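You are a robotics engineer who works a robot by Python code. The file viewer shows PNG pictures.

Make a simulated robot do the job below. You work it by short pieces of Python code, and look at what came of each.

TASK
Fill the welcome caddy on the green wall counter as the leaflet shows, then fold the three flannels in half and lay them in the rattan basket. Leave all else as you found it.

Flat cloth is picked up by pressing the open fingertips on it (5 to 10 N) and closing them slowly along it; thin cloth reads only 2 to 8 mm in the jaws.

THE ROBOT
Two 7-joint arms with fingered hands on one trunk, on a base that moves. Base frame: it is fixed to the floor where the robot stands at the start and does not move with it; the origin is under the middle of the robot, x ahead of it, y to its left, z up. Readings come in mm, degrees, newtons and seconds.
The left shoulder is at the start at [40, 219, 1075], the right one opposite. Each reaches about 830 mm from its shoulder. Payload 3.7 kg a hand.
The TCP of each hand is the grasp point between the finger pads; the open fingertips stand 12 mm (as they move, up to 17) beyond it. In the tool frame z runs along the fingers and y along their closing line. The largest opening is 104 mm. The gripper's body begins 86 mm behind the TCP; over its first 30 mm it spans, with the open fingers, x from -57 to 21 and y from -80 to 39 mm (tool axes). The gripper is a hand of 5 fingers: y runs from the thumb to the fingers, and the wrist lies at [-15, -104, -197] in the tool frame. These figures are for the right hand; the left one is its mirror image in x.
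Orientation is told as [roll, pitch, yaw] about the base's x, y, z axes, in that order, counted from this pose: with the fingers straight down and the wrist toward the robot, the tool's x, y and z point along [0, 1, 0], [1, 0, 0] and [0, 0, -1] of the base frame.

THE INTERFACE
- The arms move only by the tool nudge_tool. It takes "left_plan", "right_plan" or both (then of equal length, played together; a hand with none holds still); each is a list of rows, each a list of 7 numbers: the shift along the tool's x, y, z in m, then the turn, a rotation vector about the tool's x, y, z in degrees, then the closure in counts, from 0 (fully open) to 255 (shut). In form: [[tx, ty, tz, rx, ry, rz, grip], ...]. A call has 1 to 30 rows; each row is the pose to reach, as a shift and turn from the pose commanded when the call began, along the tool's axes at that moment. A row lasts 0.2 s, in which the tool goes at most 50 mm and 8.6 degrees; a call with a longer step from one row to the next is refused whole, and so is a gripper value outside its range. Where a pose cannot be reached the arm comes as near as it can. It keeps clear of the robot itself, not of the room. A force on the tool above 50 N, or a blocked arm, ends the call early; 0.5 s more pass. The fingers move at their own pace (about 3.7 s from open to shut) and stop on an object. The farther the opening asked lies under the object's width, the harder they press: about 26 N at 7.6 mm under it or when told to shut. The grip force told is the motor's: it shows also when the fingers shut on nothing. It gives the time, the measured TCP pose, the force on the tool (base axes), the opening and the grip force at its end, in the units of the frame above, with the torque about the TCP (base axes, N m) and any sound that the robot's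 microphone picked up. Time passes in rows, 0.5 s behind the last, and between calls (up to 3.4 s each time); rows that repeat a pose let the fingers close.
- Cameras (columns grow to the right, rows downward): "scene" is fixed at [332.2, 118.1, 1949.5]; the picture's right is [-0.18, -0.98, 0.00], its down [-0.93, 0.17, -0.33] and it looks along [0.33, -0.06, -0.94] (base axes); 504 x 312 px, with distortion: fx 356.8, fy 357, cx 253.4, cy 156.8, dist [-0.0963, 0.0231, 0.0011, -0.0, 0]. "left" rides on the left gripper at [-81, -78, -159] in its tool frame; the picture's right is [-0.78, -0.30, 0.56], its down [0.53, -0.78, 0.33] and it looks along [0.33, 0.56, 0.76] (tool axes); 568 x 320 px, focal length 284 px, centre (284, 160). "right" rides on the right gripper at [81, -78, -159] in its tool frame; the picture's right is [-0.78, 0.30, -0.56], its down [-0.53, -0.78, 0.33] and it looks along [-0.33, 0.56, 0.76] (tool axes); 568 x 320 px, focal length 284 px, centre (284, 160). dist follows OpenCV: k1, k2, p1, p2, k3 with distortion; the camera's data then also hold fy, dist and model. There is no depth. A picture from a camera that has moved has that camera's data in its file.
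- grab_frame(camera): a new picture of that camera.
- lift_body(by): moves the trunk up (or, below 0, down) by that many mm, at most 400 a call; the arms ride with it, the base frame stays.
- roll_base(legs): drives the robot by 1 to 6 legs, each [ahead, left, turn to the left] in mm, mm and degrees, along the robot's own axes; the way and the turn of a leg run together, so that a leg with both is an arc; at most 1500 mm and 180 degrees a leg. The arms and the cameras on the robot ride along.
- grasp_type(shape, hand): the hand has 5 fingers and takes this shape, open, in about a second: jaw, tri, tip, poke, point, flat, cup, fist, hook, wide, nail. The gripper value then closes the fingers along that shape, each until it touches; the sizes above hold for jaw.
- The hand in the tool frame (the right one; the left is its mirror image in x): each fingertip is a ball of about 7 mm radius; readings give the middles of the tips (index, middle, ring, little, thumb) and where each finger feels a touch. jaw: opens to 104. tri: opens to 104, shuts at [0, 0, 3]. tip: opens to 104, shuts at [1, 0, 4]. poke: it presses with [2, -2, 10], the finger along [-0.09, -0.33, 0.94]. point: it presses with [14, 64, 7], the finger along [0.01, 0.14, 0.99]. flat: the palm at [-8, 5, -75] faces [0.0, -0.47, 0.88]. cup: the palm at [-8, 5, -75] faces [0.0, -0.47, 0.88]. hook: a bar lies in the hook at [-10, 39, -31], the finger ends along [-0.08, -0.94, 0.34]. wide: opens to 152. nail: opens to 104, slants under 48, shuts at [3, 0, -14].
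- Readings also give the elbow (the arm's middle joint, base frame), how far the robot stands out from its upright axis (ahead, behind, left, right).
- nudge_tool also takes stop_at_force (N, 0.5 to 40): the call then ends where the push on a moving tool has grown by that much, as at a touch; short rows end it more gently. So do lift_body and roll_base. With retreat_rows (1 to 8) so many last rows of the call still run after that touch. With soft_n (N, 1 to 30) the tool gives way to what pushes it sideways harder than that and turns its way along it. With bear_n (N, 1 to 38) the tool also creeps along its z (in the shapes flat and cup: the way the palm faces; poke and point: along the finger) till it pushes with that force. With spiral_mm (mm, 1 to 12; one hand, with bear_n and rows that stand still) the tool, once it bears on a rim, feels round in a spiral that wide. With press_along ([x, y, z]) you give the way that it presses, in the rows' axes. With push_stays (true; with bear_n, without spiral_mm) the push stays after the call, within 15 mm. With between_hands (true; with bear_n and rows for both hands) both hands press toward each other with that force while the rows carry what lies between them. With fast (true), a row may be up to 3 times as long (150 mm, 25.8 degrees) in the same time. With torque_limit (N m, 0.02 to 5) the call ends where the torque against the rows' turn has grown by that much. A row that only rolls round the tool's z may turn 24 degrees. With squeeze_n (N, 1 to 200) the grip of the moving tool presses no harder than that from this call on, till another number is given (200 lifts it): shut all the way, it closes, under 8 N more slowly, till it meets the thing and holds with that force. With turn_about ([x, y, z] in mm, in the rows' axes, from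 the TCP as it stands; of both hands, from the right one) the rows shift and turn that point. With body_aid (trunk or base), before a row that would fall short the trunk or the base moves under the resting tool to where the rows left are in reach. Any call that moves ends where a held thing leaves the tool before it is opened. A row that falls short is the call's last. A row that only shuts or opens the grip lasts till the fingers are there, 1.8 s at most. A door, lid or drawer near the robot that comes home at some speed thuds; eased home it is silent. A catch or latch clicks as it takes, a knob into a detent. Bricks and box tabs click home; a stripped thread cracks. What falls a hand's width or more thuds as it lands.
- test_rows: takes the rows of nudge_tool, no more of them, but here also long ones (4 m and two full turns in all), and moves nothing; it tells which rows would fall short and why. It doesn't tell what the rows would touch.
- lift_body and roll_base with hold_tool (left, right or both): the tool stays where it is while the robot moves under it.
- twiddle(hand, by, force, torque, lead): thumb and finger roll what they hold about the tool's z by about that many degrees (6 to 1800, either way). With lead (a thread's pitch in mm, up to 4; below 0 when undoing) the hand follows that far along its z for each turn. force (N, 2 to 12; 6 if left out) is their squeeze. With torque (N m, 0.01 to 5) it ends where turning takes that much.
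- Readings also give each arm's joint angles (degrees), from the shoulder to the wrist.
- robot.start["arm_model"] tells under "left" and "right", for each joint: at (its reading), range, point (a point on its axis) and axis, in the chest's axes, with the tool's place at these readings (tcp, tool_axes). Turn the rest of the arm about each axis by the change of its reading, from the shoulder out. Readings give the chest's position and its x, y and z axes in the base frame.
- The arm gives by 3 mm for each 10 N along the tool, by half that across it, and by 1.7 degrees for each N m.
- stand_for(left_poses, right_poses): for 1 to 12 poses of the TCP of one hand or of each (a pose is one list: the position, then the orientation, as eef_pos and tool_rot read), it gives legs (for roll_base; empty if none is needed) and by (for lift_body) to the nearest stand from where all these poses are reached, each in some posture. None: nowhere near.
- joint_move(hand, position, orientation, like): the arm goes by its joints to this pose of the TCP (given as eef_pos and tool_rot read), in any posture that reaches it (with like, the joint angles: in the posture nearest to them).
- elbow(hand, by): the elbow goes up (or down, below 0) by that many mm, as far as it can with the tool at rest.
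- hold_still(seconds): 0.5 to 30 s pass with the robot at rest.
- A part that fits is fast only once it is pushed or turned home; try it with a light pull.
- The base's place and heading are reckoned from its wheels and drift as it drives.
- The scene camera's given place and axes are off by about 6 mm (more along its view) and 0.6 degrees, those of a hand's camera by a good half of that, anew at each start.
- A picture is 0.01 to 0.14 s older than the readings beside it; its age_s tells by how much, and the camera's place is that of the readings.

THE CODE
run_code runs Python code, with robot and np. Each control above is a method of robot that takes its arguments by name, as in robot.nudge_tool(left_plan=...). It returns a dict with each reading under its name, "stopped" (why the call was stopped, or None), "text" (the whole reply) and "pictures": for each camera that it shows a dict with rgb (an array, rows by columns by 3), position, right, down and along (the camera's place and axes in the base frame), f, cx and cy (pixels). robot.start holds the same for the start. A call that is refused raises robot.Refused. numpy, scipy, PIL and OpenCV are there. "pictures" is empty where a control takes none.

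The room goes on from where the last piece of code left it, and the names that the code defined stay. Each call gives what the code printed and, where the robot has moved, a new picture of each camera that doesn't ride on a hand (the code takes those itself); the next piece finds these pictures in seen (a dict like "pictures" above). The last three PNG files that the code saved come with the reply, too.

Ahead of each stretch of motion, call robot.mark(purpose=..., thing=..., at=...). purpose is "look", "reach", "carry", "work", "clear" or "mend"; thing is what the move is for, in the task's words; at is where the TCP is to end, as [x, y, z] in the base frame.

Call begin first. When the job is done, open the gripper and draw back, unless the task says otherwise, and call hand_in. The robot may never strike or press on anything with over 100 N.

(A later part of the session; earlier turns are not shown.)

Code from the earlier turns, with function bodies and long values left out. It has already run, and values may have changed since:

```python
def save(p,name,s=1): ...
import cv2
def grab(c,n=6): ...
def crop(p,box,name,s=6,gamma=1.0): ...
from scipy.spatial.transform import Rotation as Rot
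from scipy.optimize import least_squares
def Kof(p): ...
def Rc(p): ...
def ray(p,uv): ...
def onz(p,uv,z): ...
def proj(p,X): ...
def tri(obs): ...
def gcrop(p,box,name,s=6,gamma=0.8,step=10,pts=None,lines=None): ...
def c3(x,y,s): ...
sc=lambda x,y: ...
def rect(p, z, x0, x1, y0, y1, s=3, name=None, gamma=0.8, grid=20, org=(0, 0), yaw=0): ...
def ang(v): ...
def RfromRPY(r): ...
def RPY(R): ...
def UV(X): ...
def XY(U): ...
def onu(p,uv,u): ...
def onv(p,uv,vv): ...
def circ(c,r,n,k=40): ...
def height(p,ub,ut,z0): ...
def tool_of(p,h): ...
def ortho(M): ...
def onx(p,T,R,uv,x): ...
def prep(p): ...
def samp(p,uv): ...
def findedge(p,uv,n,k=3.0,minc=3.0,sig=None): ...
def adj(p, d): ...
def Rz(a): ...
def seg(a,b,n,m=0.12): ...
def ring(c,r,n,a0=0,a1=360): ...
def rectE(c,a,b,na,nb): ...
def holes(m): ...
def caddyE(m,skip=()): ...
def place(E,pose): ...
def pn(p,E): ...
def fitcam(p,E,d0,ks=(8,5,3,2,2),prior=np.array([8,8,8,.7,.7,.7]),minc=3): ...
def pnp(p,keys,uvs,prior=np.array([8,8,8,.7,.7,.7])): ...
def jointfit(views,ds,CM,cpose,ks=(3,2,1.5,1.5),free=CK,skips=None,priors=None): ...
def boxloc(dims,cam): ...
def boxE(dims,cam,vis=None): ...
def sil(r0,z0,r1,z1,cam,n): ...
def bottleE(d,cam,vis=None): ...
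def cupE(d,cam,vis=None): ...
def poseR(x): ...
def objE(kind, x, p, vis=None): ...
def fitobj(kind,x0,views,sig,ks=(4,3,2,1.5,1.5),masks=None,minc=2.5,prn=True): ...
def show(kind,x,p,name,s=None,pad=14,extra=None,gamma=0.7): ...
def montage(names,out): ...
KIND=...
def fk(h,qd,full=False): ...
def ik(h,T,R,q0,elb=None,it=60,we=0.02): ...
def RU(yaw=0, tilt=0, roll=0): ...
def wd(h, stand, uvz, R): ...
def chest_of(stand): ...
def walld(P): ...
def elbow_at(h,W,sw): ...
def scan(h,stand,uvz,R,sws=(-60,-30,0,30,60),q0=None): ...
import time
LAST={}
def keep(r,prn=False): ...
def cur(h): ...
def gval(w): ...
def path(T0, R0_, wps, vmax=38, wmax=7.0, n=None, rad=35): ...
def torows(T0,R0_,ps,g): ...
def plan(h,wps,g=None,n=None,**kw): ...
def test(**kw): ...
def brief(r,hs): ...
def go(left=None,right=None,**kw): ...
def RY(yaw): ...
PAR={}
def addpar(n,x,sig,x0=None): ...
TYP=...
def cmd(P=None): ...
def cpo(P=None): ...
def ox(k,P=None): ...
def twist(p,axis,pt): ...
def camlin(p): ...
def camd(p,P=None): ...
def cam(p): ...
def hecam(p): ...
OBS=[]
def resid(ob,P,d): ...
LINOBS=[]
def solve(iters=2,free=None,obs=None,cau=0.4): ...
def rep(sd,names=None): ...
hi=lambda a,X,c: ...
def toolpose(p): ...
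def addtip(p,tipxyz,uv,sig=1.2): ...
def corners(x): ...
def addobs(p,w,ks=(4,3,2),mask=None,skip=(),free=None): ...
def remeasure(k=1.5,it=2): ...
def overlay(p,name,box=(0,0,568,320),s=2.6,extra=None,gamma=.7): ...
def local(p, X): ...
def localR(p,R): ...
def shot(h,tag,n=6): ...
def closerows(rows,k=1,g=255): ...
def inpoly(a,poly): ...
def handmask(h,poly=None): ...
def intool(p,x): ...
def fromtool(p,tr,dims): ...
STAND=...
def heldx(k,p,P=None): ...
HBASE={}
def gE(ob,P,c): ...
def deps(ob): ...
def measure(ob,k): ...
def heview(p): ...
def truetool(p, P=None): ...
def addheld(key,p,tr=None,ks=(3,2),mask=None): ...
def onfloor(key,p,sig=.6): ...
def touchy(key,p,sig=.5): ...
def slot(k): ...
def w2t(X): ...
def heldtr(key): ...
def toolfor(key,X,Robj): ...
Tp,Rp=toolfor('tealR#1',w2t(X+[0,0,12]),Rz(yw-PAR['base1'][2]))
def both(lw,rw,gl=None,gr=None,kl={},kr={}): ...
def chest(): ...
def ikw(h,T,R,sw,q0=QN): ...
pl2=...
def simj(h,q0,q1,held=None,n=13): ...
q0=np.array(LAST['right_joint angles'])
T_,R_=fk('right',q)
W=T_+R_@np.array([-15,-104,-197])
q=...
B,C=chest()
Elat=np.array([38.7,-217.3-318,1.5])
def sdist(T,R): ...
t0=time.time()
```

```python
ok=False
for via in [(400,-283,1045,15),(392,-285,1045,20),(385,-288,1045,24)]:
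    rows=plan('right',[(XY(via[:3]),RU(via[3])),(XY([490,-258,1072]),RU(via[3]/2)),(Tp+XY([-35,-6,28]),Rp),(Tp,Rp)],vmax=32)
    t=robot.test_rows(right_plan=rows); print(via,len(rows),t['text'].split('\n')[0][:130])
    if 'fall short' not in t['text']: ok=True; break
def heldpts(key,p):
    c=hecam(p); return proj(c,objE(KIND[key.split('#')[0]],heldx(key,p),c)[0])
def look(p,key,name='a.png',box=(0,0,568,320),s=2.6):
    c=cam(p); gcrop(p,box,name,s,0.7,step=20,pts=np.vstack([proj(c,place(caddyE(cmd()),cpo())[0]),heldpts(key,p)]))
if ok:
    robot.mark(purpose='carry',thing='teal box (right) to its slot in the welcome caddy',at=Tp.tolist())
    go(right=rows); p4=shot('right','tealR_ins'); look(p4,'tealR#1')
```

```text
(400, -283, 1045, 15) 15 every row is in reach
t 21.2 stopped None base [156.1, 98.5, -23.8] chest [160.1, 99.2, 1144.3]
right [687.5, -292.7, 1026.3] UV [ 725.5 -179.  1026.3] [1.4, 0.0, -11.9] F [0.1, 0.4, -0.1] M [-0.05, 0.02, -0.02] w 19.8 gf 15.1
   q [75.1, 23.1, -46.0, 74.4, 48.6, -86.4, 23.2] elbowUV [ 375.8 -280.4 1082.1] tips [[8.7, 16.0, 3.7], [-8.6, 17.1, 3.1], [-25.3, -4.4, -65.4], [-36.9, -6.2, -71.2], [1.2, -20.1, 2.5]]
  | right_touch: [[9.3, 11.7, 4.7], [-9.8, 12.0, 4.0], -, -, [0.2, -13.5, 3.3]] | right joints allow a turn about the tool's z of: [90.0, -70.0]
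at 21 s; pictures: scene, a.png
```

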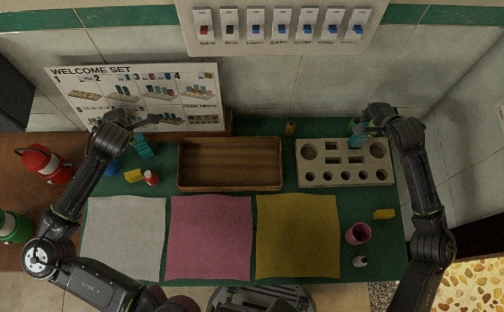

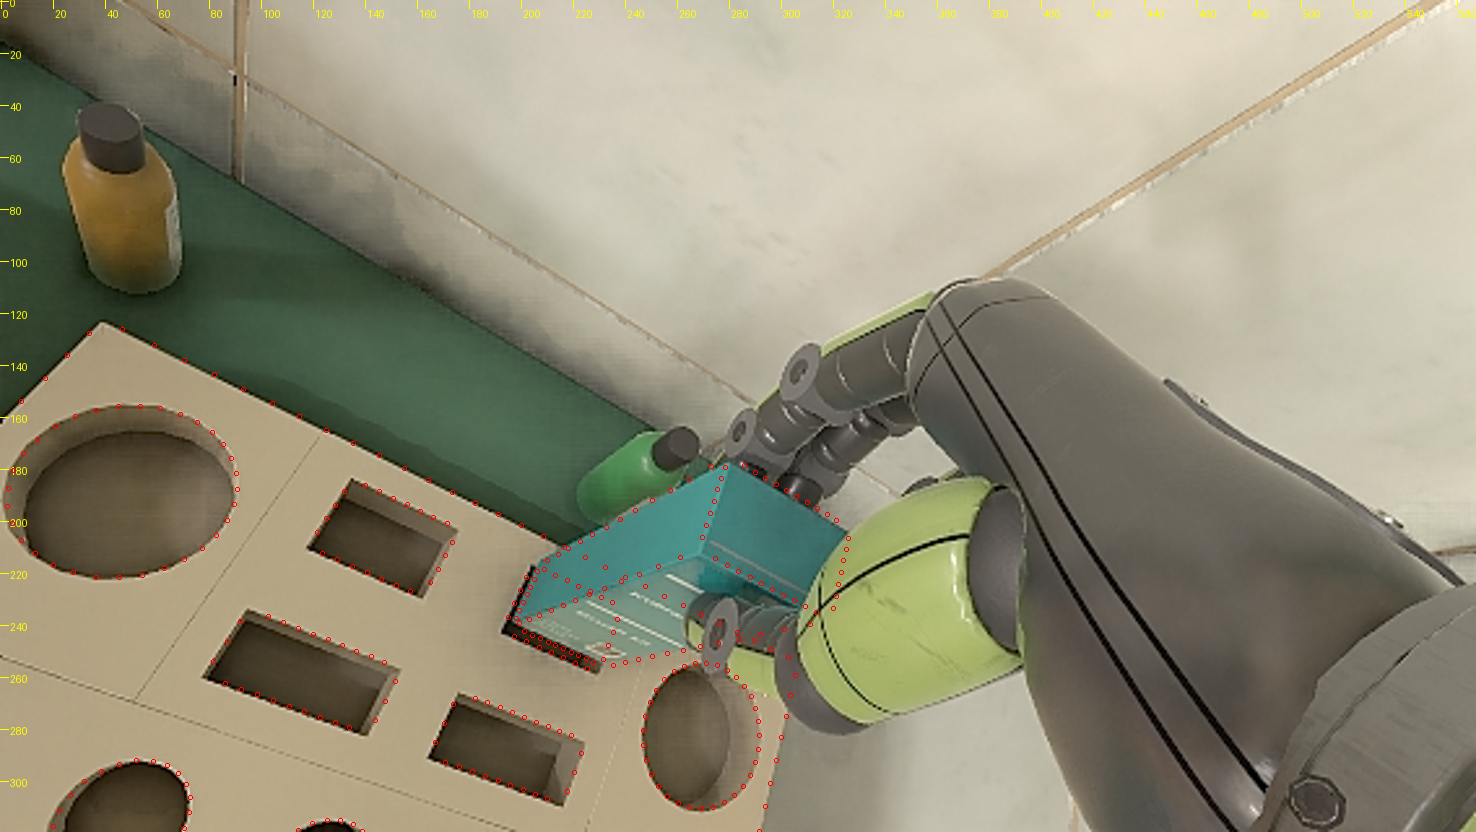

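```python
def hullpts(kind,x):
    if kind=='box': return corners(x)
    if kind=='cup': L_=np.vstack([ring((0,0,0),x[6],24)[0],ring((0,0,x[8]),x[7],24)[0]])
    else: L_=np.vstack([ring((0,0,0),x[6],20)[0],ring((0,0,x[7]),x[6],20)[0],ring((0,0,x[10]),x[8],12)[0]])
    return L_@poseR(x).T+x[:3]
def inhull(a,uv,m=2.5):
    hull=cv2.convexHull(uv.astype(np.float32)); return np.array([cv2.pointPolygonTest(hull,(float(u),float(v)),True)>-m for u,v in a])
PLACED={}  # item -> slot
def placedx(k):
    X,yw=slot(PLACED[k]); return np.r_[X-[0,0,FLOOR],yw,0,0,PAR['dim_'+TYP[k]]]
FLOOR=27.
HANDPOLY=[(255,228),(270,165),(305,128),(355,108),(400,100),(568,220),(568,320),(330,305),(290,280),(258,268)]
def occl(p,key=None,others=(),poly=None):
    hm=handmask(p['hand'],poly or HANDPOLY); hs=[]
    if key: hs.append(proj(hecam(p),hullpts(KIND[key.split('#')[0]],heldx(key,p))))
    c=cam(p)
    for k in others:
        X=hullpts(KIND[k],placedx(k) if k in PLACED else ox(k))
        if k in PLACED: X[:,2]=np.maximum(X[:,2],cpo()[2])
        if (((X-c['position'])@c['along'])>10).all(): hs.append(proj(c,X))
    def m(a,X,c=None):
        ok=hm(a,X)
        for uv in hs: ok&=~inhull(a,uv,3.5)
        return ok
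    return m
def reheld(key,old,p,mask=None,zsig=.5):
    HBASE[key]=HBASE[old]; addpar('h_'+key,PAR['h_'+old].copy(),[8,8,8,5,5,5 if KIND[key.split('#')[0]]=='box' else .001])
    LINOBS.append((lambda P:(P['h_'+key]-P['h_'+old])/np.array([2,2,zsig,1,1,1]),['h_'+key,'h_'+old]))
    q=heview(p); ob=dict(p=q,what=key.split('#')[0],held=key,mask=mask or handmask(p['hand'])); OBS.append(ob)
    for k in (3,2): measure(ob,k); solve(1,free=['h_'+key],obs=[ob],cau=k/3)
    return ob
def seecaddy(p,key,ks=(4,3,2),skip=('front',)):
    ob=dict(p=p,what='caddy',mask=occl(p,key,list(PLACED)),skip=tuple(skip)+tuple(PLACED.values())); OBS.append(ob); camlin(p)
    for k in ks: measure(ob,k); solve(1,cau=k/3)
    return ob
def gap(p,key,sl):
    T,R=truetool(p); t,Rt=heldtr(key); Xo=T+R@t; Ro=R@Rt; X,yw=slot(sl)
    e=Rot.from_matrix(Rz(-yw)@Ro).as_euler('xyz',degrees=True)
    print('object bottom minus slot (caddy axes)',np.round(Rz(-yw)@(Xo-X),2).tolist(),'roll,pitch,yaw',np.round(e,2).tolist())
    return Xo,Ro,X,yw
def aim(p,key,sl,dz,keepyaw=False):
    # told pose that puts the held thing upright with its bottom dz above the caddy top, over the slot
    Tt,Rt_=truetool(p); t,Rt=heldtr(key); X,yw=slot(sl); Ro=Rt_@Rt
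    if keepyaw: yw=np.degrees(np.arctan2(Ro[1,0],Ro[0,0]))
    Tw,Rw=toolfor(key,X+[0,0,dz],Rz(yw))
    T0,R0_=cur(p['hand'])
    return T0+R0_@Rt_.T@(Tw-Tt),R0_@Rt_.T@Rw
reheld('tealR#2','tealR#1',p4); seecaddy(p4,'tealR#2'); addobs(p4,'amber',(3,2))
sd=remeasure(); sd=remeasure()
rep(sd,['base1','he_right','zc','caddy','CM','dim_teal','dim_bot','h_tealR#1','h_tealR#2','eps_tealR_ins'])
print([(ob['p'].get('tag','S'),ob['what'],int(ob['ok'].sum()),round(ob['med'],2)) for ob in OBS[-3:]])
gap(p4,'tealR#2','tealR'); print(aim(p4,'tealR#2','tealR',0)[0],RPY(aim(p4,'tealR#2','tealR',0)[1]))
look(p4,'tealR#2','a.png',(160,170,330,290),7); overlay(p4,'b.png',(0,25,100,125),8)
# depth of the holes
c=cam(p4); X,yw=slot('cupL')
for d in (24,27,30): print(d,proj(c,X+Rz(yw)@[28.4,0,-d]),proj(c,X+Rz(yw)@[28.4,0,0]))
gcrop(p4,(0,145,200,300),'c.png',6,0.7,pts=np.vstack([proj(c,ring(X-[0,0,d],28.4,40)[0]) for d in (20,28)]))
```

```text
base1 [2.92, 2.21, 0.15] +- [1.0, 0.95, 0.1]
he_right [-1.65, -0.25, -1.84, -0.07, -0.22, -0.14] +- [0.49, 0.56, 0.73, 0.12, 0.09, 0.18]
zc [860.94] +- [1.83]
caddy [646.16, -244.16, -9.05] +- [1.26, 1.34, 0.16]
CM [155.2, 301.35, 30.7, -50.07, 56.17, 15.22, 19.37, -112.52, 32.06, 112.41, 28.47, 51.37, 37.08, 28.54, 42.53, 1.17, 37.12, 22.68, 52.74, 116.36] +- [0.54, 0.97, 0.36, 0.2, 0.19, 0.07, 0.1, 0.39, 0.17, 0.36, 0.11, 0.22, 0.18, 0.24, 0.28, 0.13, 0.16, 0.15, 0.27, 0.39]
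dim_teal [25.35, 39.45, 139.67] +- [0.15, 0.24, 0.78]
dim_bot [14.49, 58.0, 7.21, 65.84, 80.76] +- [0.09, 0.0, 0.12, 0.45, 0.45]
h_tealR#1 [-2.72, 0.23, 123.09, -0.44, -0.16, 0.13] +- [0.65, 0.47, 1.18, 0.17, 0.19, 0.38]
h_tealR#2 [-1.6, 1.37, 123.11, -1.35, 0.73, -0.61] +- [0.65, 0.48, 1.25, 0.17, 0.2, 0.41]
eps_tealR_ins [0.0, -0.02, 0.2, 0.01, -0.02, -0.0] +- [0.56, 0.57, 0.53, 0.07, 0.07, 0.07]
[('tealR_ins_h', 'tealR', 62, np.float64(0.18)), ('tealR_ins', 'caddy', 167, np.float64(0.16)), ('tealR_ins', 'amber', 56, np.float64(0.24))]
object bottom minus slot (caddy axes) [1.0, 2.0, 11.06] roll,pitch,yaw [0.85, -1.0, 0.9]
[ 688.6 -293.  1015.3] [  0.5   0.9 -12.8]
24 [[ 72.7 168.9]] [[ 71.6 160.2]]
27 [[ 72.8 169.9]] [[ 71.6 160.2]]
30 [[ 72.9 170.9]] [[ 71.6 160.2]]
at 21 s; pictures: a.png, b.png, c.png
```

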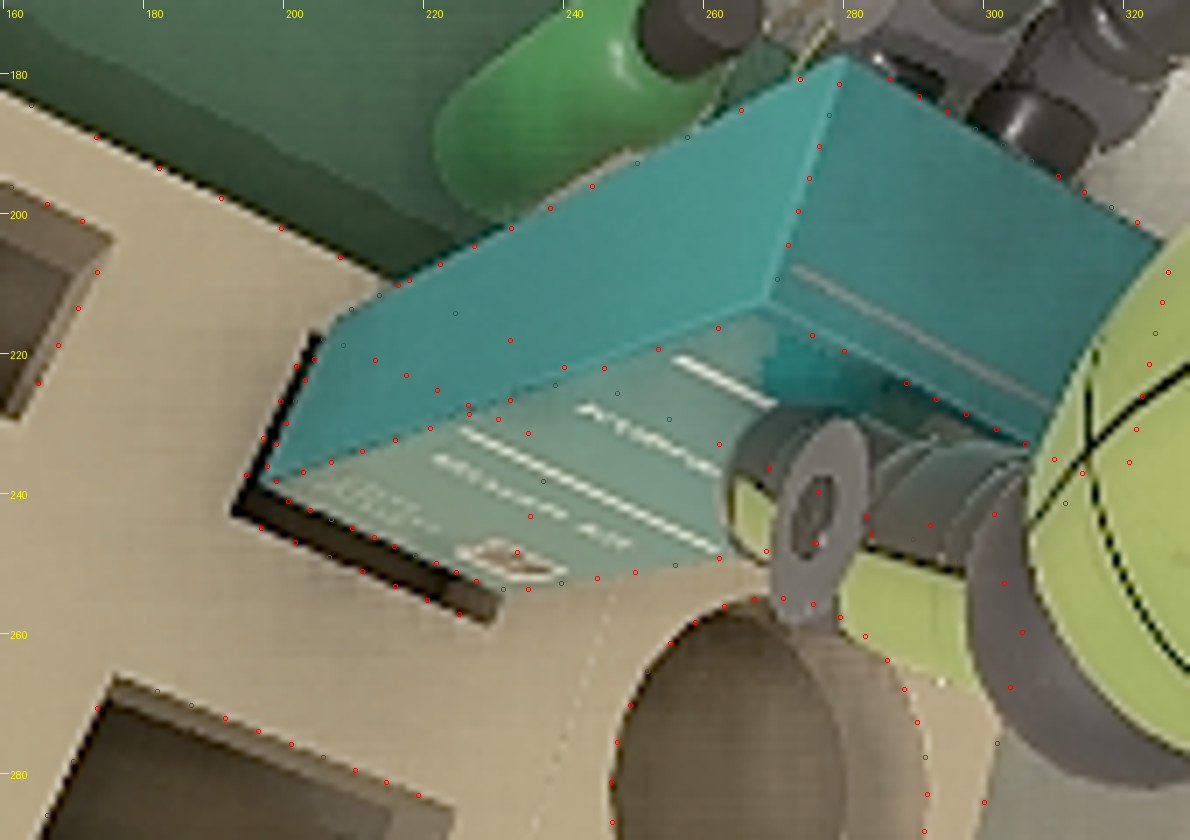

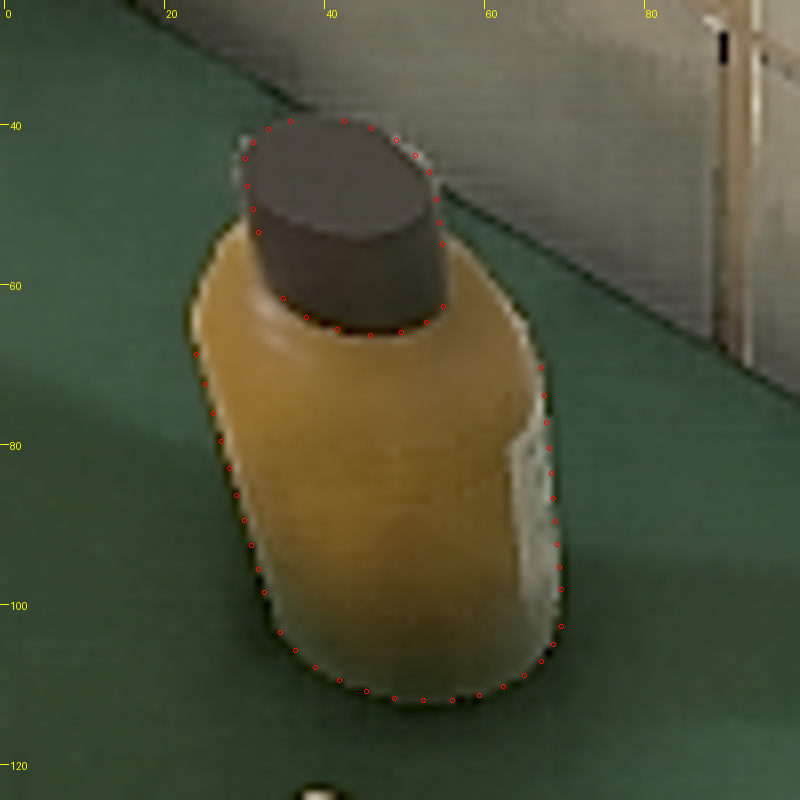

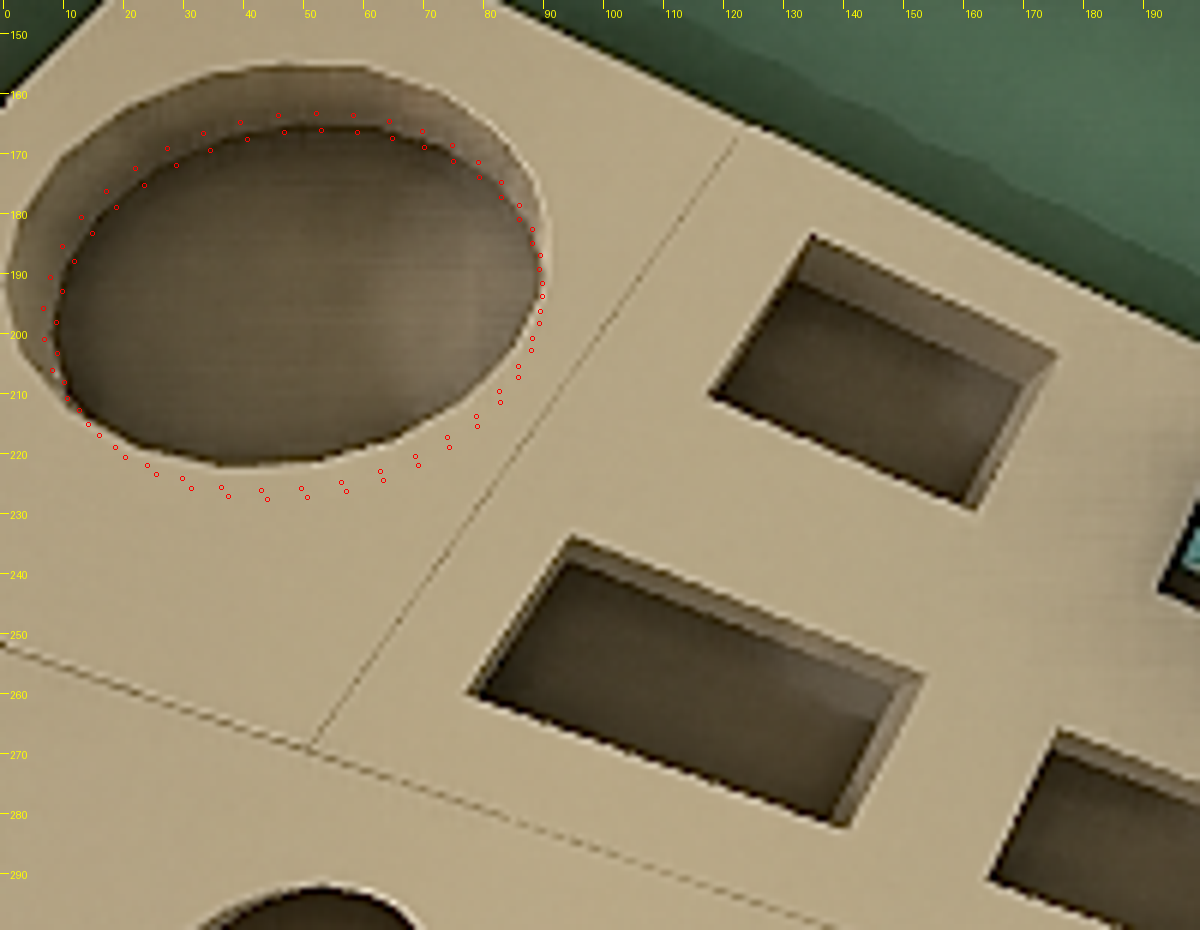

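```python
def insert(p,key,sl,keepyaw=False,f=4,depth=30,first=4):
    h=p['hand']; T0,R0_=cur(h); Ta,Ra_=aim(p,key,sl,first,keepyaw)
    ps=[(T0+(Ta-T0)*np.array([.7,.7,.4]),Ra_),(Ta,Ra_)]+[aim(p,key,sl,dz,keepyaw) for dz in np.linspace(first-3,-depth,7)]
    z0=aim(p,key,sl,0,keepyaw)[0]
    robot.mark(purpose='carry',thing=NAME[key.split('#')[0]]+' into its place in the welcome caddy',at=(z0-[0,0,26]).tolist())
    r=go(**{h:torows(T0,R0_,ps,255)},stop_at_force=f)
    print('sunk by',round(z0[2]-r[h+'_eef_pos'][2],1)); return z0[2]-r[h+'_eef_pos'][2]
NAME=dict(tealR='teal box (right)',tealL='teal box (left)',pink='pink cup',blue='blue cup',soapR='yellow soap (right)',soapL='yellow soap (left)',white='white bottle',purple='purple bottle',green='green bottle',amber='amber bottle',red='red bottle')
d=insert(p4,'tealR#2','tealR')
p5=shot('right','tealR_in'); look(p5,'tealR#2','a.png',(100,140,380,320),5)
```

```text
t 23.8 stopped stopped in row 9 (right hand): the force on the tool changed by as much as was asked; the commanded pose now lies on the row's line, as far along as the tool got base [156.2, 98.5, -23.8] chest [159.9, 99.2, 1144.3]
right [688.6, -293.7, 991.4] UV [ 726.7 -179.8  991.4] [0.6, 1.0, -12.7] F [-0.5, -0.1, 1.3] M [-0.01, -0.03, 0.0] w 20.5 gf 15.0
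   q [71.9, 23.1, -47.2, 74.4, 46.5, -84.2, 23.9] elbowUV [ 371.3 -279.  1065.1] tips [[8.7, 16.0, 3.7], [-8.6, 17.1, 3.1], [-25.3, -4.4, -65.4], [-36.9, -6.2, -71.2], [1.2, -20.1, 2.5]]
  | right_touch: [[9.1, 11.9, 4.1], [-10.0, 12.2, 4.0], -, -, [-0.7, -13.9, 3.8]] | right joints allow a turn about the tool's z of: [90.0, -70.0] | stopped in row 9 (right hand): the force on the tool changed by as much as was asked; the commanded pose now lies on the row's line, as far along as the tool got
sunk by 23.9
at 24 s; pictures: scene, a.png
```

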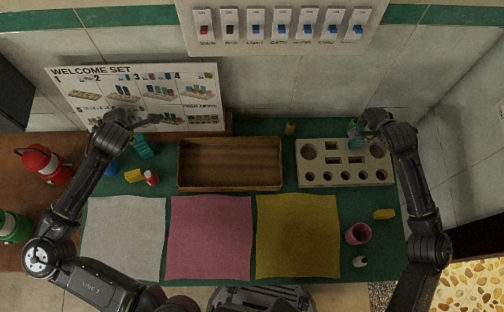

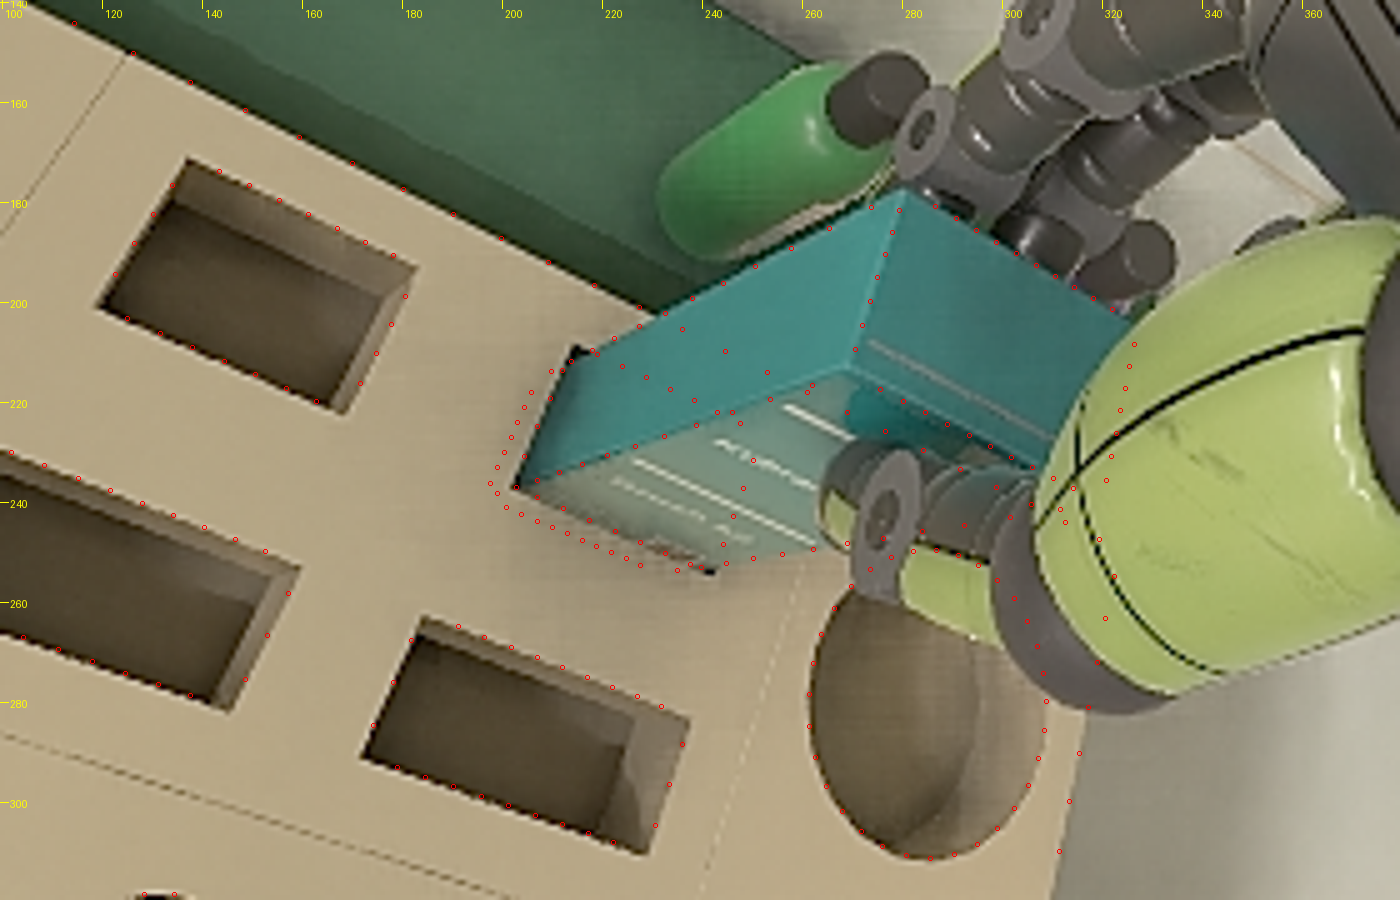

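```python
FLOOR=25.
def fittip(p,i,a0,a1,r=6.8):
    h=p['hand']; c=hecam(p); T,R=tool_of(p,h); X=T+R@np.array(p['st'][h+'_fingertips'][i]); uv=proj(c,X)[0]
    rp=r*p['f']/((X-c['position'])@c['along']); u0=uv.copy()
    t=np.radians(np.linspace(a0,a1,18)); n=np.c_[np.cos(t),np.sin(t)]
    for k in(3,2,1.5):
        e,ok=findedge(p,uv+rp*n,n,k,3)
        uv=least_squares(lambda x:np.linalg.norm(e[ok]-x,axis=1)-rp,uv,loss='soft_l1',f_scale=.4).x
    print('tip',i,u0,uv,ok.sum()); return uv
for i in(0,1):
    uv=fittip(pl2,i,-20,150); addtip(pl2,pl2['st']['left_fingertips'][i],uv)
addobs(pl2,'tealL',(4,3,2),mask=handmask('left',[(250,248),(275,243),(305,245),(320,203),(400,200),(400,320),(250,300)]))
reheld('tealR#3','tealR#2',p5,mask=lambda a,X,c=None:handmask('right')(a,X)&(X[:,2]>897)); seecaddy(p5,'tealR#3',(2,))
sd=remeasure(); sd=remeasure(); rep(sd,['he_left','o_tealL','dim_teal','zc']); gap(p5,'tealR#3','tealR')
def localpose(p,k):
    x=ox(k); top=local(p,x[:3]+[0,0,x[8] if KIND[k]!='bottle' else x[10]]); e=Rot.from_matrix(localR(p,poseR(x))).as_euler('xyz',degrees=True)
    T,R=tool_of(p,p['hand']); off=np.array(p['st'][p['hand']+'_eef_pos'])-T
    print(k,'top',top+off,'UV',UV(top+off),'rpy',e,'reading-camera offset',off); return top+off,e
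topL,eL=localpose(pl2,'tealL'); print(cur('left')[0])
overlay(pl2,'a.png',(240,150,420,320),6)
```

```text
tip 0 [283.6 175.5] [283.6 175.7] 18
tip 1 [264.3 187.2] [265. 187.] 18
he_left [1.9, -2.11, 3.28, 0.24, -0.05, 0.01] +- [0.76, 0.76, 1.44, 0.19, 0.18, 0.2]
o_tealL [790.95, 372.56, 14.29] +- [1.76, 1.87, 0.39]
dim_teal [25.39, 39.46, 138.98] +- [0.13, 0.21, 0.64]
zc [861.22] +- [1.6]
object bottom minus slot (caddy axes) [-1.32, 0.37, -24.13] roll,pitch,yaw [0.56, 0.76, 0.71]
tealL top [788.7 364.7 999.2] UV [720.2 486.2 999.2] rpy [-0.2  0.1 13.8] reading-camera offset [ 0.4 -0.7 -0.2]
[ 790.4  371.2 1035.1]
at 24 s; pictures: a.png
```

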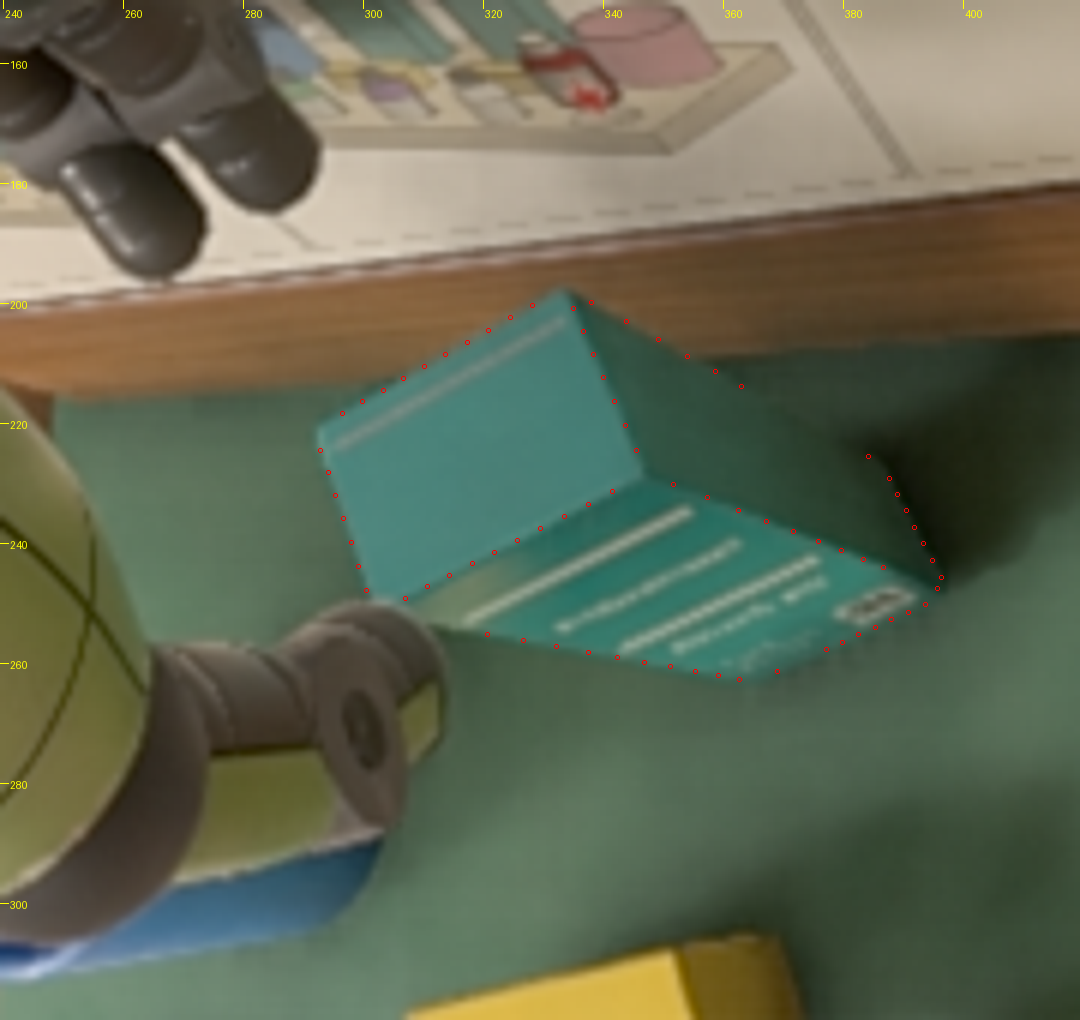

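```python
def release(h,w,wps,g2=None,hold=1,up=None,**kw):
    T0,R0_=cur(h); ps=path(T0,R0_,wps,**kw); g2=gval(w) if g2 is None else g2
    # keep the small opening till the fingers are above the neighbours
    g=[gval(w) if (up is not None and max(q[0][2] for q in ps[:i+1])<T0[2]+up) else g2 for i in range(len(ps))]
    return [[0,0,0,0,0,0,gval(w)]]*hold+torows(T0,R0_,ps,g)
T0,R0_=cur('right'); xp=ox('pink'); preP=w2t(xp[:3]+[0,0,85+35])
rows=release('right',42,[(T0+[0,0,50],R0_),(T0+XY([-90,0,62]),RU(5)),(preP+XY([40,-5,25]),RU(32)),(preP,RU(35))],g2=gval(82),up=25)
t=test(right=rows)
if 'fall short' not in t['text']:
    robot.mark(purpose='clear',thing='teal box (right); the hand goes on to wait over the pink cup',at=preP.tolist())
    go(right=rows); PLACED['tealR']='tealR'
    G=topL-[0,0,17]; RG=RY(eL[2])
    robot.mark(purpose='reach',thing='teal box (left)',at=G.tolist())
    T0,_=cur('left')
    rows=plan('left',[(np.r_[G[:2],T0[2]-20],RG),(G,RG)],g=gval(42),vmax=16,rad=10)
    go(left=closerows(rows,2),squeeze_n=15)
    pl3=shot('left','tealL_grip'); c=cam(pl3); gcrop(pl3,(150,100,450,320),'a.png',4.5,0.7,pts=proj(c,objE('box',ox('tealL'),c)[0]))
    pp=shot('right','pink_pre'); c=cam(pp); gcrop(pp,(0,0,568,320),'b.png',2.6,0.7,pts=proj(c,objE('cup',ox('pink'),c)[0]))
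```

```text
every row is in reach
right fingertips at the last pose, as now bent (base frame): [[419.0, -202.0, 977.0], [427.0, -218.0, 978.0], [415.0, -242.0, 1046.0], [419.0, -253.0, 1052.0], [391.0, -226.0, 978.0]]
t 27.5 stopped None base [156.1, 98.5, -23.8] chest [157.9, 98.8, 1144.7]
right [408.0, -217.1, 981.0] UV [ 437.5 -149.1  981. ] [0.0, -0.2, 26.0] F [0.1, 0.4, -0.1] M [-0.05, 0.01, -0.02] w 81.0 gf 0.0
   q [40.7, 60.6, -24.0, 135.5, 81.4, -83.0, 9.9] elbowUV [ 169.  -392.9 1033.9] tips [[7.0, 46.9, 4.6], [-9.6, 47.2, 4.1], [-25.1, -6.3, -55.8], [-36.6, -8.3, -62.2], [0.0, -48.3, 2.2]]
  | right joints allow a turn about the tool's z of: [30.0, -200.0]
t 30.8 stopped None base [156.2, 98.5, -23.8] chest [158.2, 98.9, 1144.7]
left [788.2, 364.8, 982.2] UV [719.7 486.1 982.2] [-0.1, 0.3, 13.8] F [-0.1, 0.1, 0.1] M [-0.01, -0.01, 0.0] w 20.8 gf 15.3
   q [94.1, 83.1, -87.9, 103.7, 60.4, -76.7, 60.6] elbowUV [ 369.   611.8 1150. ] tips [[-9.1, 17.0, 3.8], [8.7, 17.6, 2.7], [23.7, -7.6, -62.9], [36.3, -8.4, -67.8], [0.4, -18.1, 3.0]]
  | left_touch: [[-9.4, 13.1, 4.3], [8.2, 12.8, 2.7], -, -, [-0.1, -13.2, 3.3]] | left joints allow a turn about the tool's z of: [140.0, -130.0]
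at 31 s; pictures: scene, a.png, b.png
```

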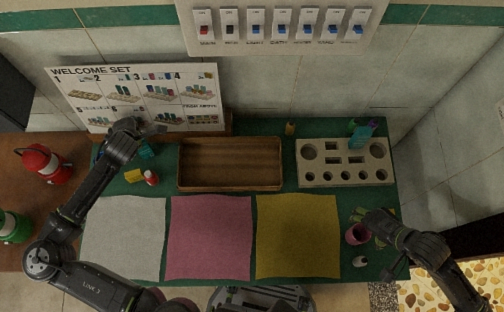

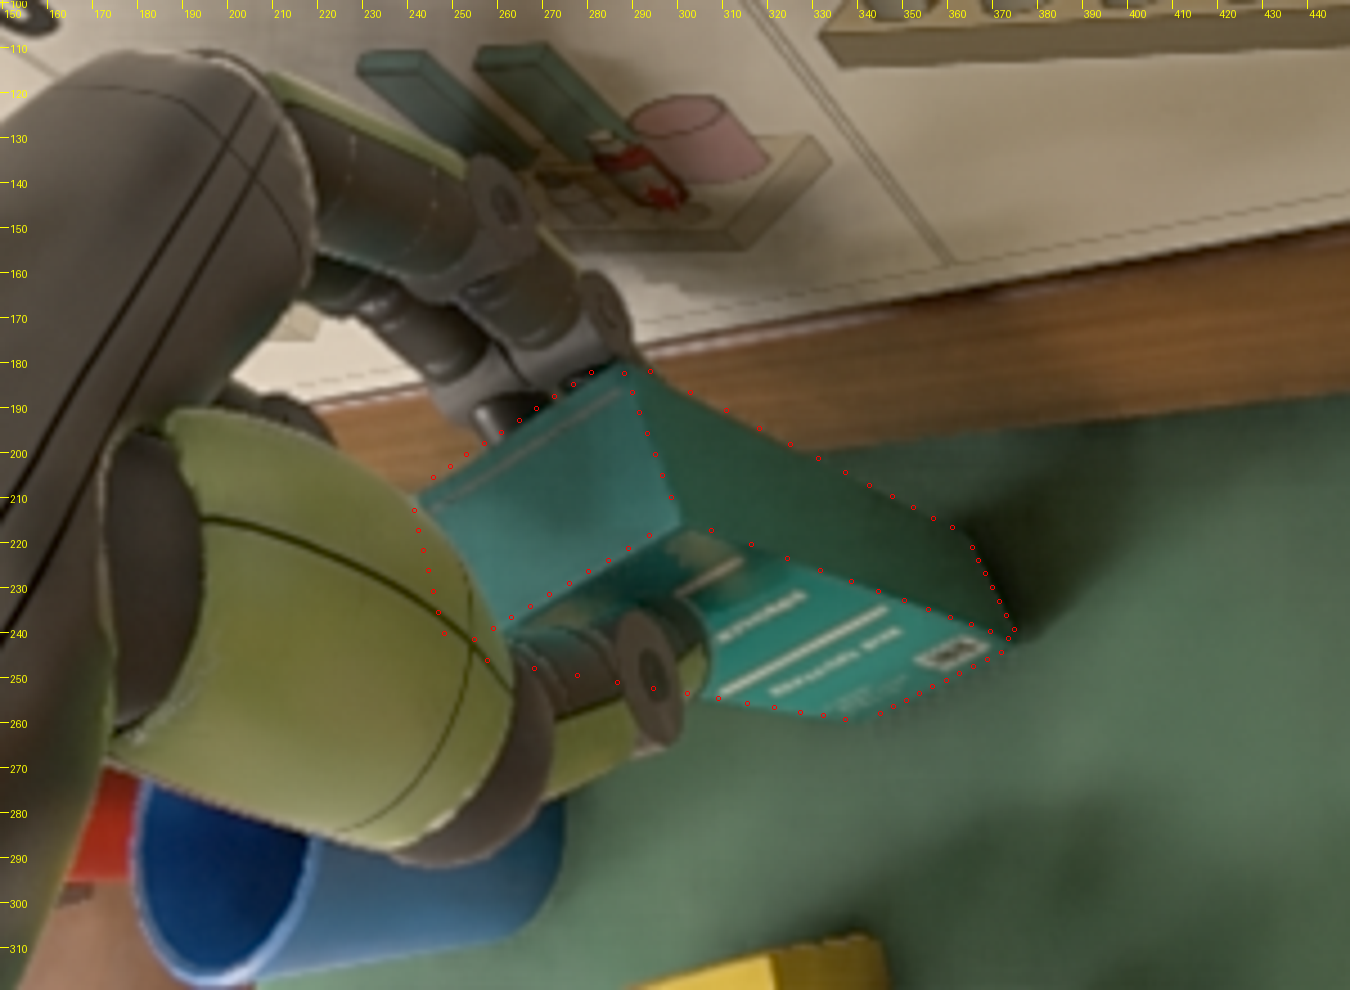

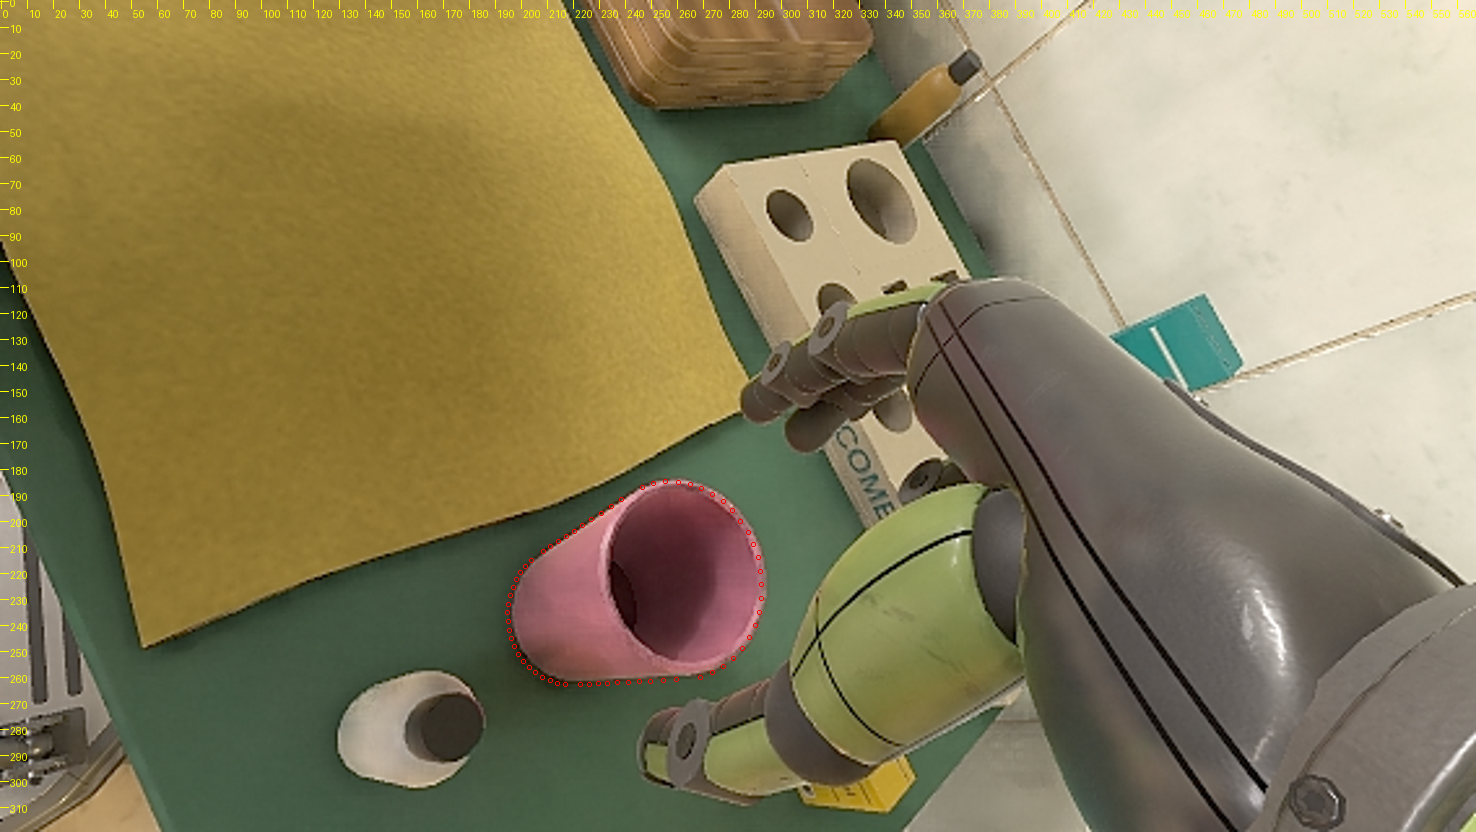

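```python
def gripfit(key,p,pre,mask=None):
    k=key.split('#')[0]; x=ox(k); x[:3]=local(pre,x[:3]); x[3]=Rot.from_matrix(localR(pre,poseR(x))).as_euler('xyz',degrees=True)[2]
    ob=addheld(key,p,intool(p,x),ks=(4,3,2),mask=mask); onfloor(key,p); 
    if KIND[k]=='box': touchy(key,p)
    sd=remeasure(); print(key,np.round(PAR['h_'+key],2).tolist(),'n',ob['ok'].sum(),'med',round(ob['med'],2)); return ob
def predict(h,X,R,sw=-30):
    # told pose for a wanted true pose, from the fitted arm errors
    Xt=w2t(X); Rt=Rz(-PAR['base%d'%STAND][2])@R
    q,e=ikw(h,Xt,Rt,sw); B,C=chest(); T,_,pts,ax=fk(h,q,True); dq=np.radians(PAR['dq_'+h]); a=PAR['arm_'+h]
    dT=C@(np.cross(ax,T-pts).T@dq+a[:3]+np.cross(np.radians(a[3:]),T)); dR=C@(ax.T@dq+np.radians(a[3:]))
    return Xt-dT,Rot.from_rotvec(-dR).as_matrix()@Rt
def preins(h,key,sl,dz=12,yaw=None):
    X,yw=slot(sl); T,R=toolfor(key,X+[0,0,dz],Rz(yw if yaw is None else yaw)); return predict(h,T,R)
gripfit('tealL#1',pl3,pl2)
addobs(pp,'pink',(3,2),mask=handmask('right',[(290,250),(300,200),(400,150),(400,320),(240,320),(240,270)])); addobs(pp,'white',(4,3,2)); seecaddy(pp,None,(3,2),skip=())
sd=remeasure(); rep(sd,['dim_cup','dim_bot','he_right','he_left'])
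Tp,Rp=preins('left','tealL#1','tealL'); print(UV(Tp),RPY(Rp))
T0,R0_=cur('left')
rows=plan('left',[(T0+XY([-6,0,45]),R0_),(XY([695,440,1080]),RU(15)),(XY([690,10,1075]),RU(0)),(Tp+XY([-6,12,25]),Rp),(Tp,Rp)],vmax=42)
t=test(left=rows)
if 'fall short' not in t['text']:
    robot.mark(purpose='carry',thing='teal box (left) to its slot in the welcome caddy',at=Tp.tolist())
    go(left=rows); pl4=shot('left','tealL_ins'); look(pl4,'tealL#1')
```

```text
tealL#1 [-0.01, 0.47, 122.22, -0.14, -0.17, -0.14] n 60 med 0.14
dim_cup [26.34, 29.02, 83.05] +- [0.14, 0.13, 0.55]
dim_bot [14.41, 58.0, 7.47, 66.11, 80.41] +- [0.07, 0.0, 0.09, 0.38, 0.38]
he_right [-1.67, -0.19, -2.3, -0.04, -0.23, -0.05] +- [0.45, 0.5, 0.67, 0.1, 0.08, 0.17]
he_left [1.84, -2.18, 3.67, 0.23, -0.05, -0.0] +- [0.75, 0.73, 1.03, 0.18, 0.17, 0.2]
[ 722.5 -106.9 1024.7] [-0.2  0.8 -9.7]
every row is in reach
left fingertips at the last pose, as now bent (base frame): [[711.0, -233.0, 1018.0], [714.0, -216.0, 1019.0], [693.0, -196.0, 1084.0], [694.0, -184.0, 1090.0], [678.0, -218.0, 1019.0]]
t 35.5 stopped None base [156.1, 98.5, -23.8] chest [158.3, 95.8, 1144.4]
left [695.9, -221.1, 1022.0] UV [ 722.3 -107.  1022. ] [0.2, 0.2, -9.5] F [0.0, -0.1, -0.2] M [0.01, 0.01, 0.0] w 20.8 gf 14.6
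   q [98.3, -8.0, -88.1, 50.4, 60.6, -84.8, 73.0] elbowUV [ 514.9  184.5 1190.2] tips [[-9.1, 17.0, 3.8], [8.7, 17.6, 2.7], [24.5, -4.3, -66.5], [37.3, -5.4, -71.0], [0.4, -18.1, 3.0]]
  | left_touch: [[-9.6, 12.1, 4.8], [8.6, 13.3, 3.3], -, -, [0.2, -12.7, 2.7]] | left joints allow a turn about the tool's z of: [90.0, -20.0]
at 36 s; pictures: scene, a.png
```

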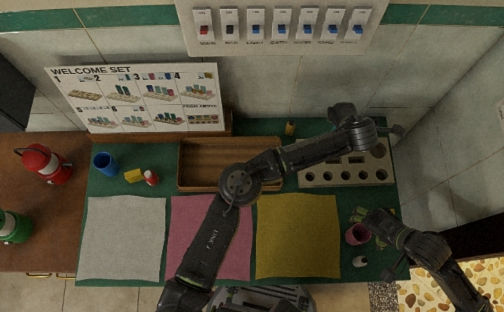

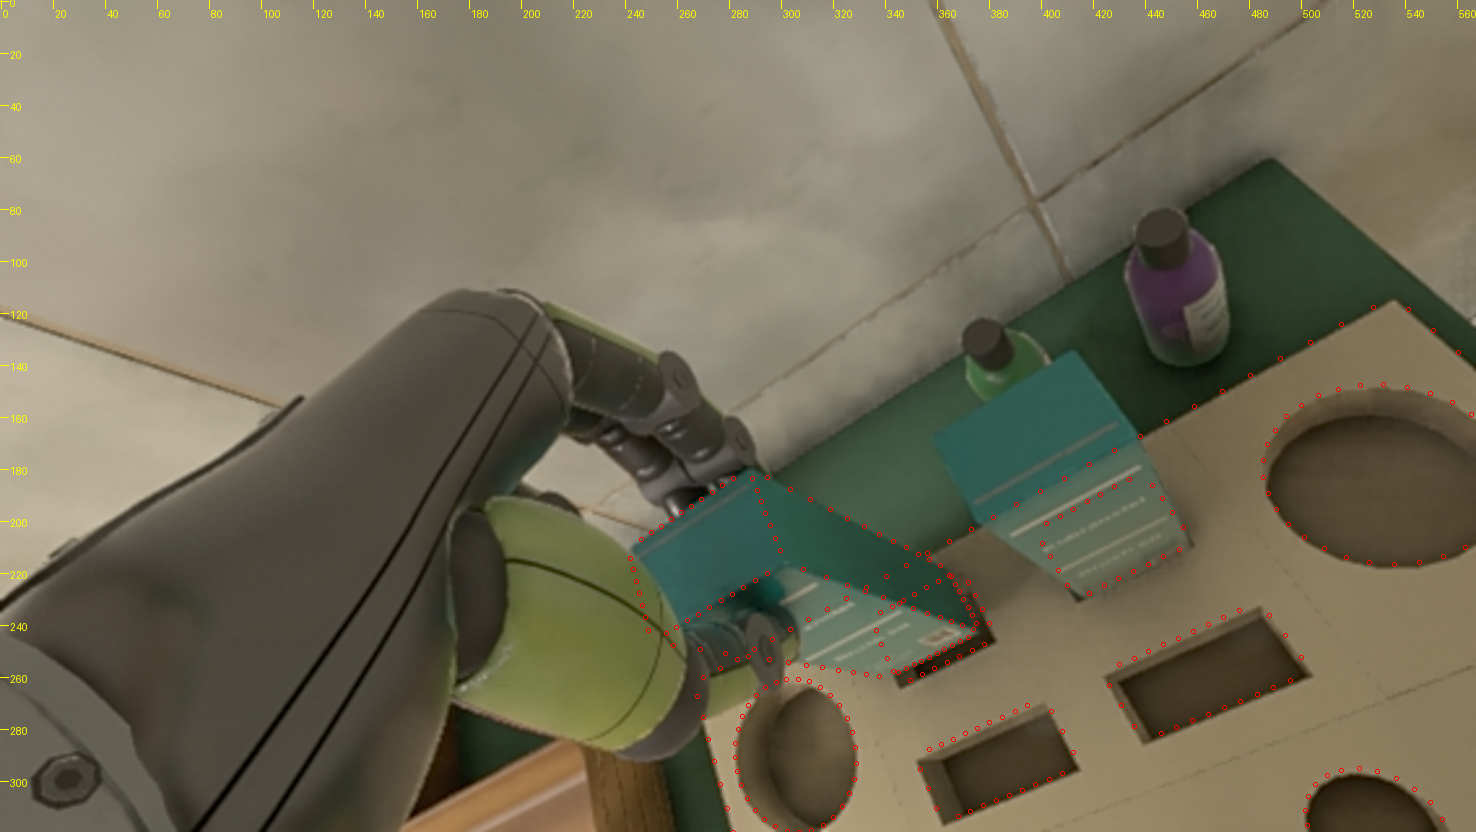

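```python
def seecaddy(p,key,ks=(4,3,2),skip=('front',),poly=None,extra=()):
    camlin(p); prep(p); q=dict(p); n='cs_'+p['tag']; addpar(n,np.zeros(3),[.8,.8,.15]); R=Rc(p)
    q['lin']=dict(p['lin']); q['lin'][n]=np.array([np.r_[R.T@[1,0,0],0,0,0],np.r_[R.T@[0,1,0],0,0,0],twist(p,[0,0,1],cpo()[:3])]).T
    ob=dict(p=q,what='caddy',mask=occl(p,key,list(PLACED)+list(extra),poly),skip=tuple(skip)+tuple(PLACED.values())); OBS.append(ob)
    for k in ks: measure(ob,k); solve(1,cau=k/3)
    print('caddy pts',ob['ok'].sum(),'med',round(ob['med'],2),'shift',np.round(PAR[n],2).tolist(),'eps',np.round(PAR['eps_'+p['tag']],2).tolist())
    return q
def lookq(q,key,name='a.png',box=(0,0,568,320),s=2.6):
    c=cam(q); pts=[proj(c,gE(ob,PAR,c)[0][ob['ok']]) for ob in OBS if ob['p'] is q]
    ob=[ob for ob in OBS if ob.get('held')==key][-1]; c=cam(ob['p']); pts.append(proj(c,gE(ob,PAR,c)[0][ob['ok']]))
    gcrop(q,box,name,s,0.7,step=20,pts=np.vstack(pts))
reheld('tealL#2','tealL#1',pl4); q=seecaddy(pl4,'tealL#2'); addobs(pl4,'purple',(3,2))
sd=remeasure(); sd=remeasure(); rep(sd,['h_tealL#1','h_tealL#2','CM'])
gap(q,'tealL#2','tealL'); lookq(q,'tealL#2','a.png',(230,130,568,320),4.5)
```

```text
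caddy pts 128 med 0.08 shift [0.4, -0.32, -0.02] eps [0.08, -0.25, 0.16, 0.02, -0.02, 0.01]
h_tealL#1 [-0.14, 0.3, 121.93, -0.07, -0.17, -0.08] +- [0.75, 0.59, 0.99, 0.22, 0.23, 0.39]
h_tealL#2 [-0.0, 0.26, 122.04, -0.04, -0.1, 0.24] +- [0.76, 0.59, 1.05, 0.22, 0.23, 0.37]
CM [154.66, 300.42, 30.79, -49.91, 56.04, 15.21, 19.32, -112.23, 32.03, 112.11, 28.44, 51.24, 36.94, 28.6, 42.52, 1.15, 37.01, 22.72, 52.62, 116.07] +- [0.33, 0.53, 0.3, 0.13, 0.11, 0.05, 0.09, 0.23, 0.12, 0.2, 0.07, 0.15, 0.12, 0.17, 0.21, 0.11, 0.1, 0.09, 0.18, 0.23]
object bottom minus slot (caddy axes) [2.03, 0.47, 9.84] roll,pitch,yaw [0.38, -0.54, -0.32]
at 36 s; pictures: a.png
```

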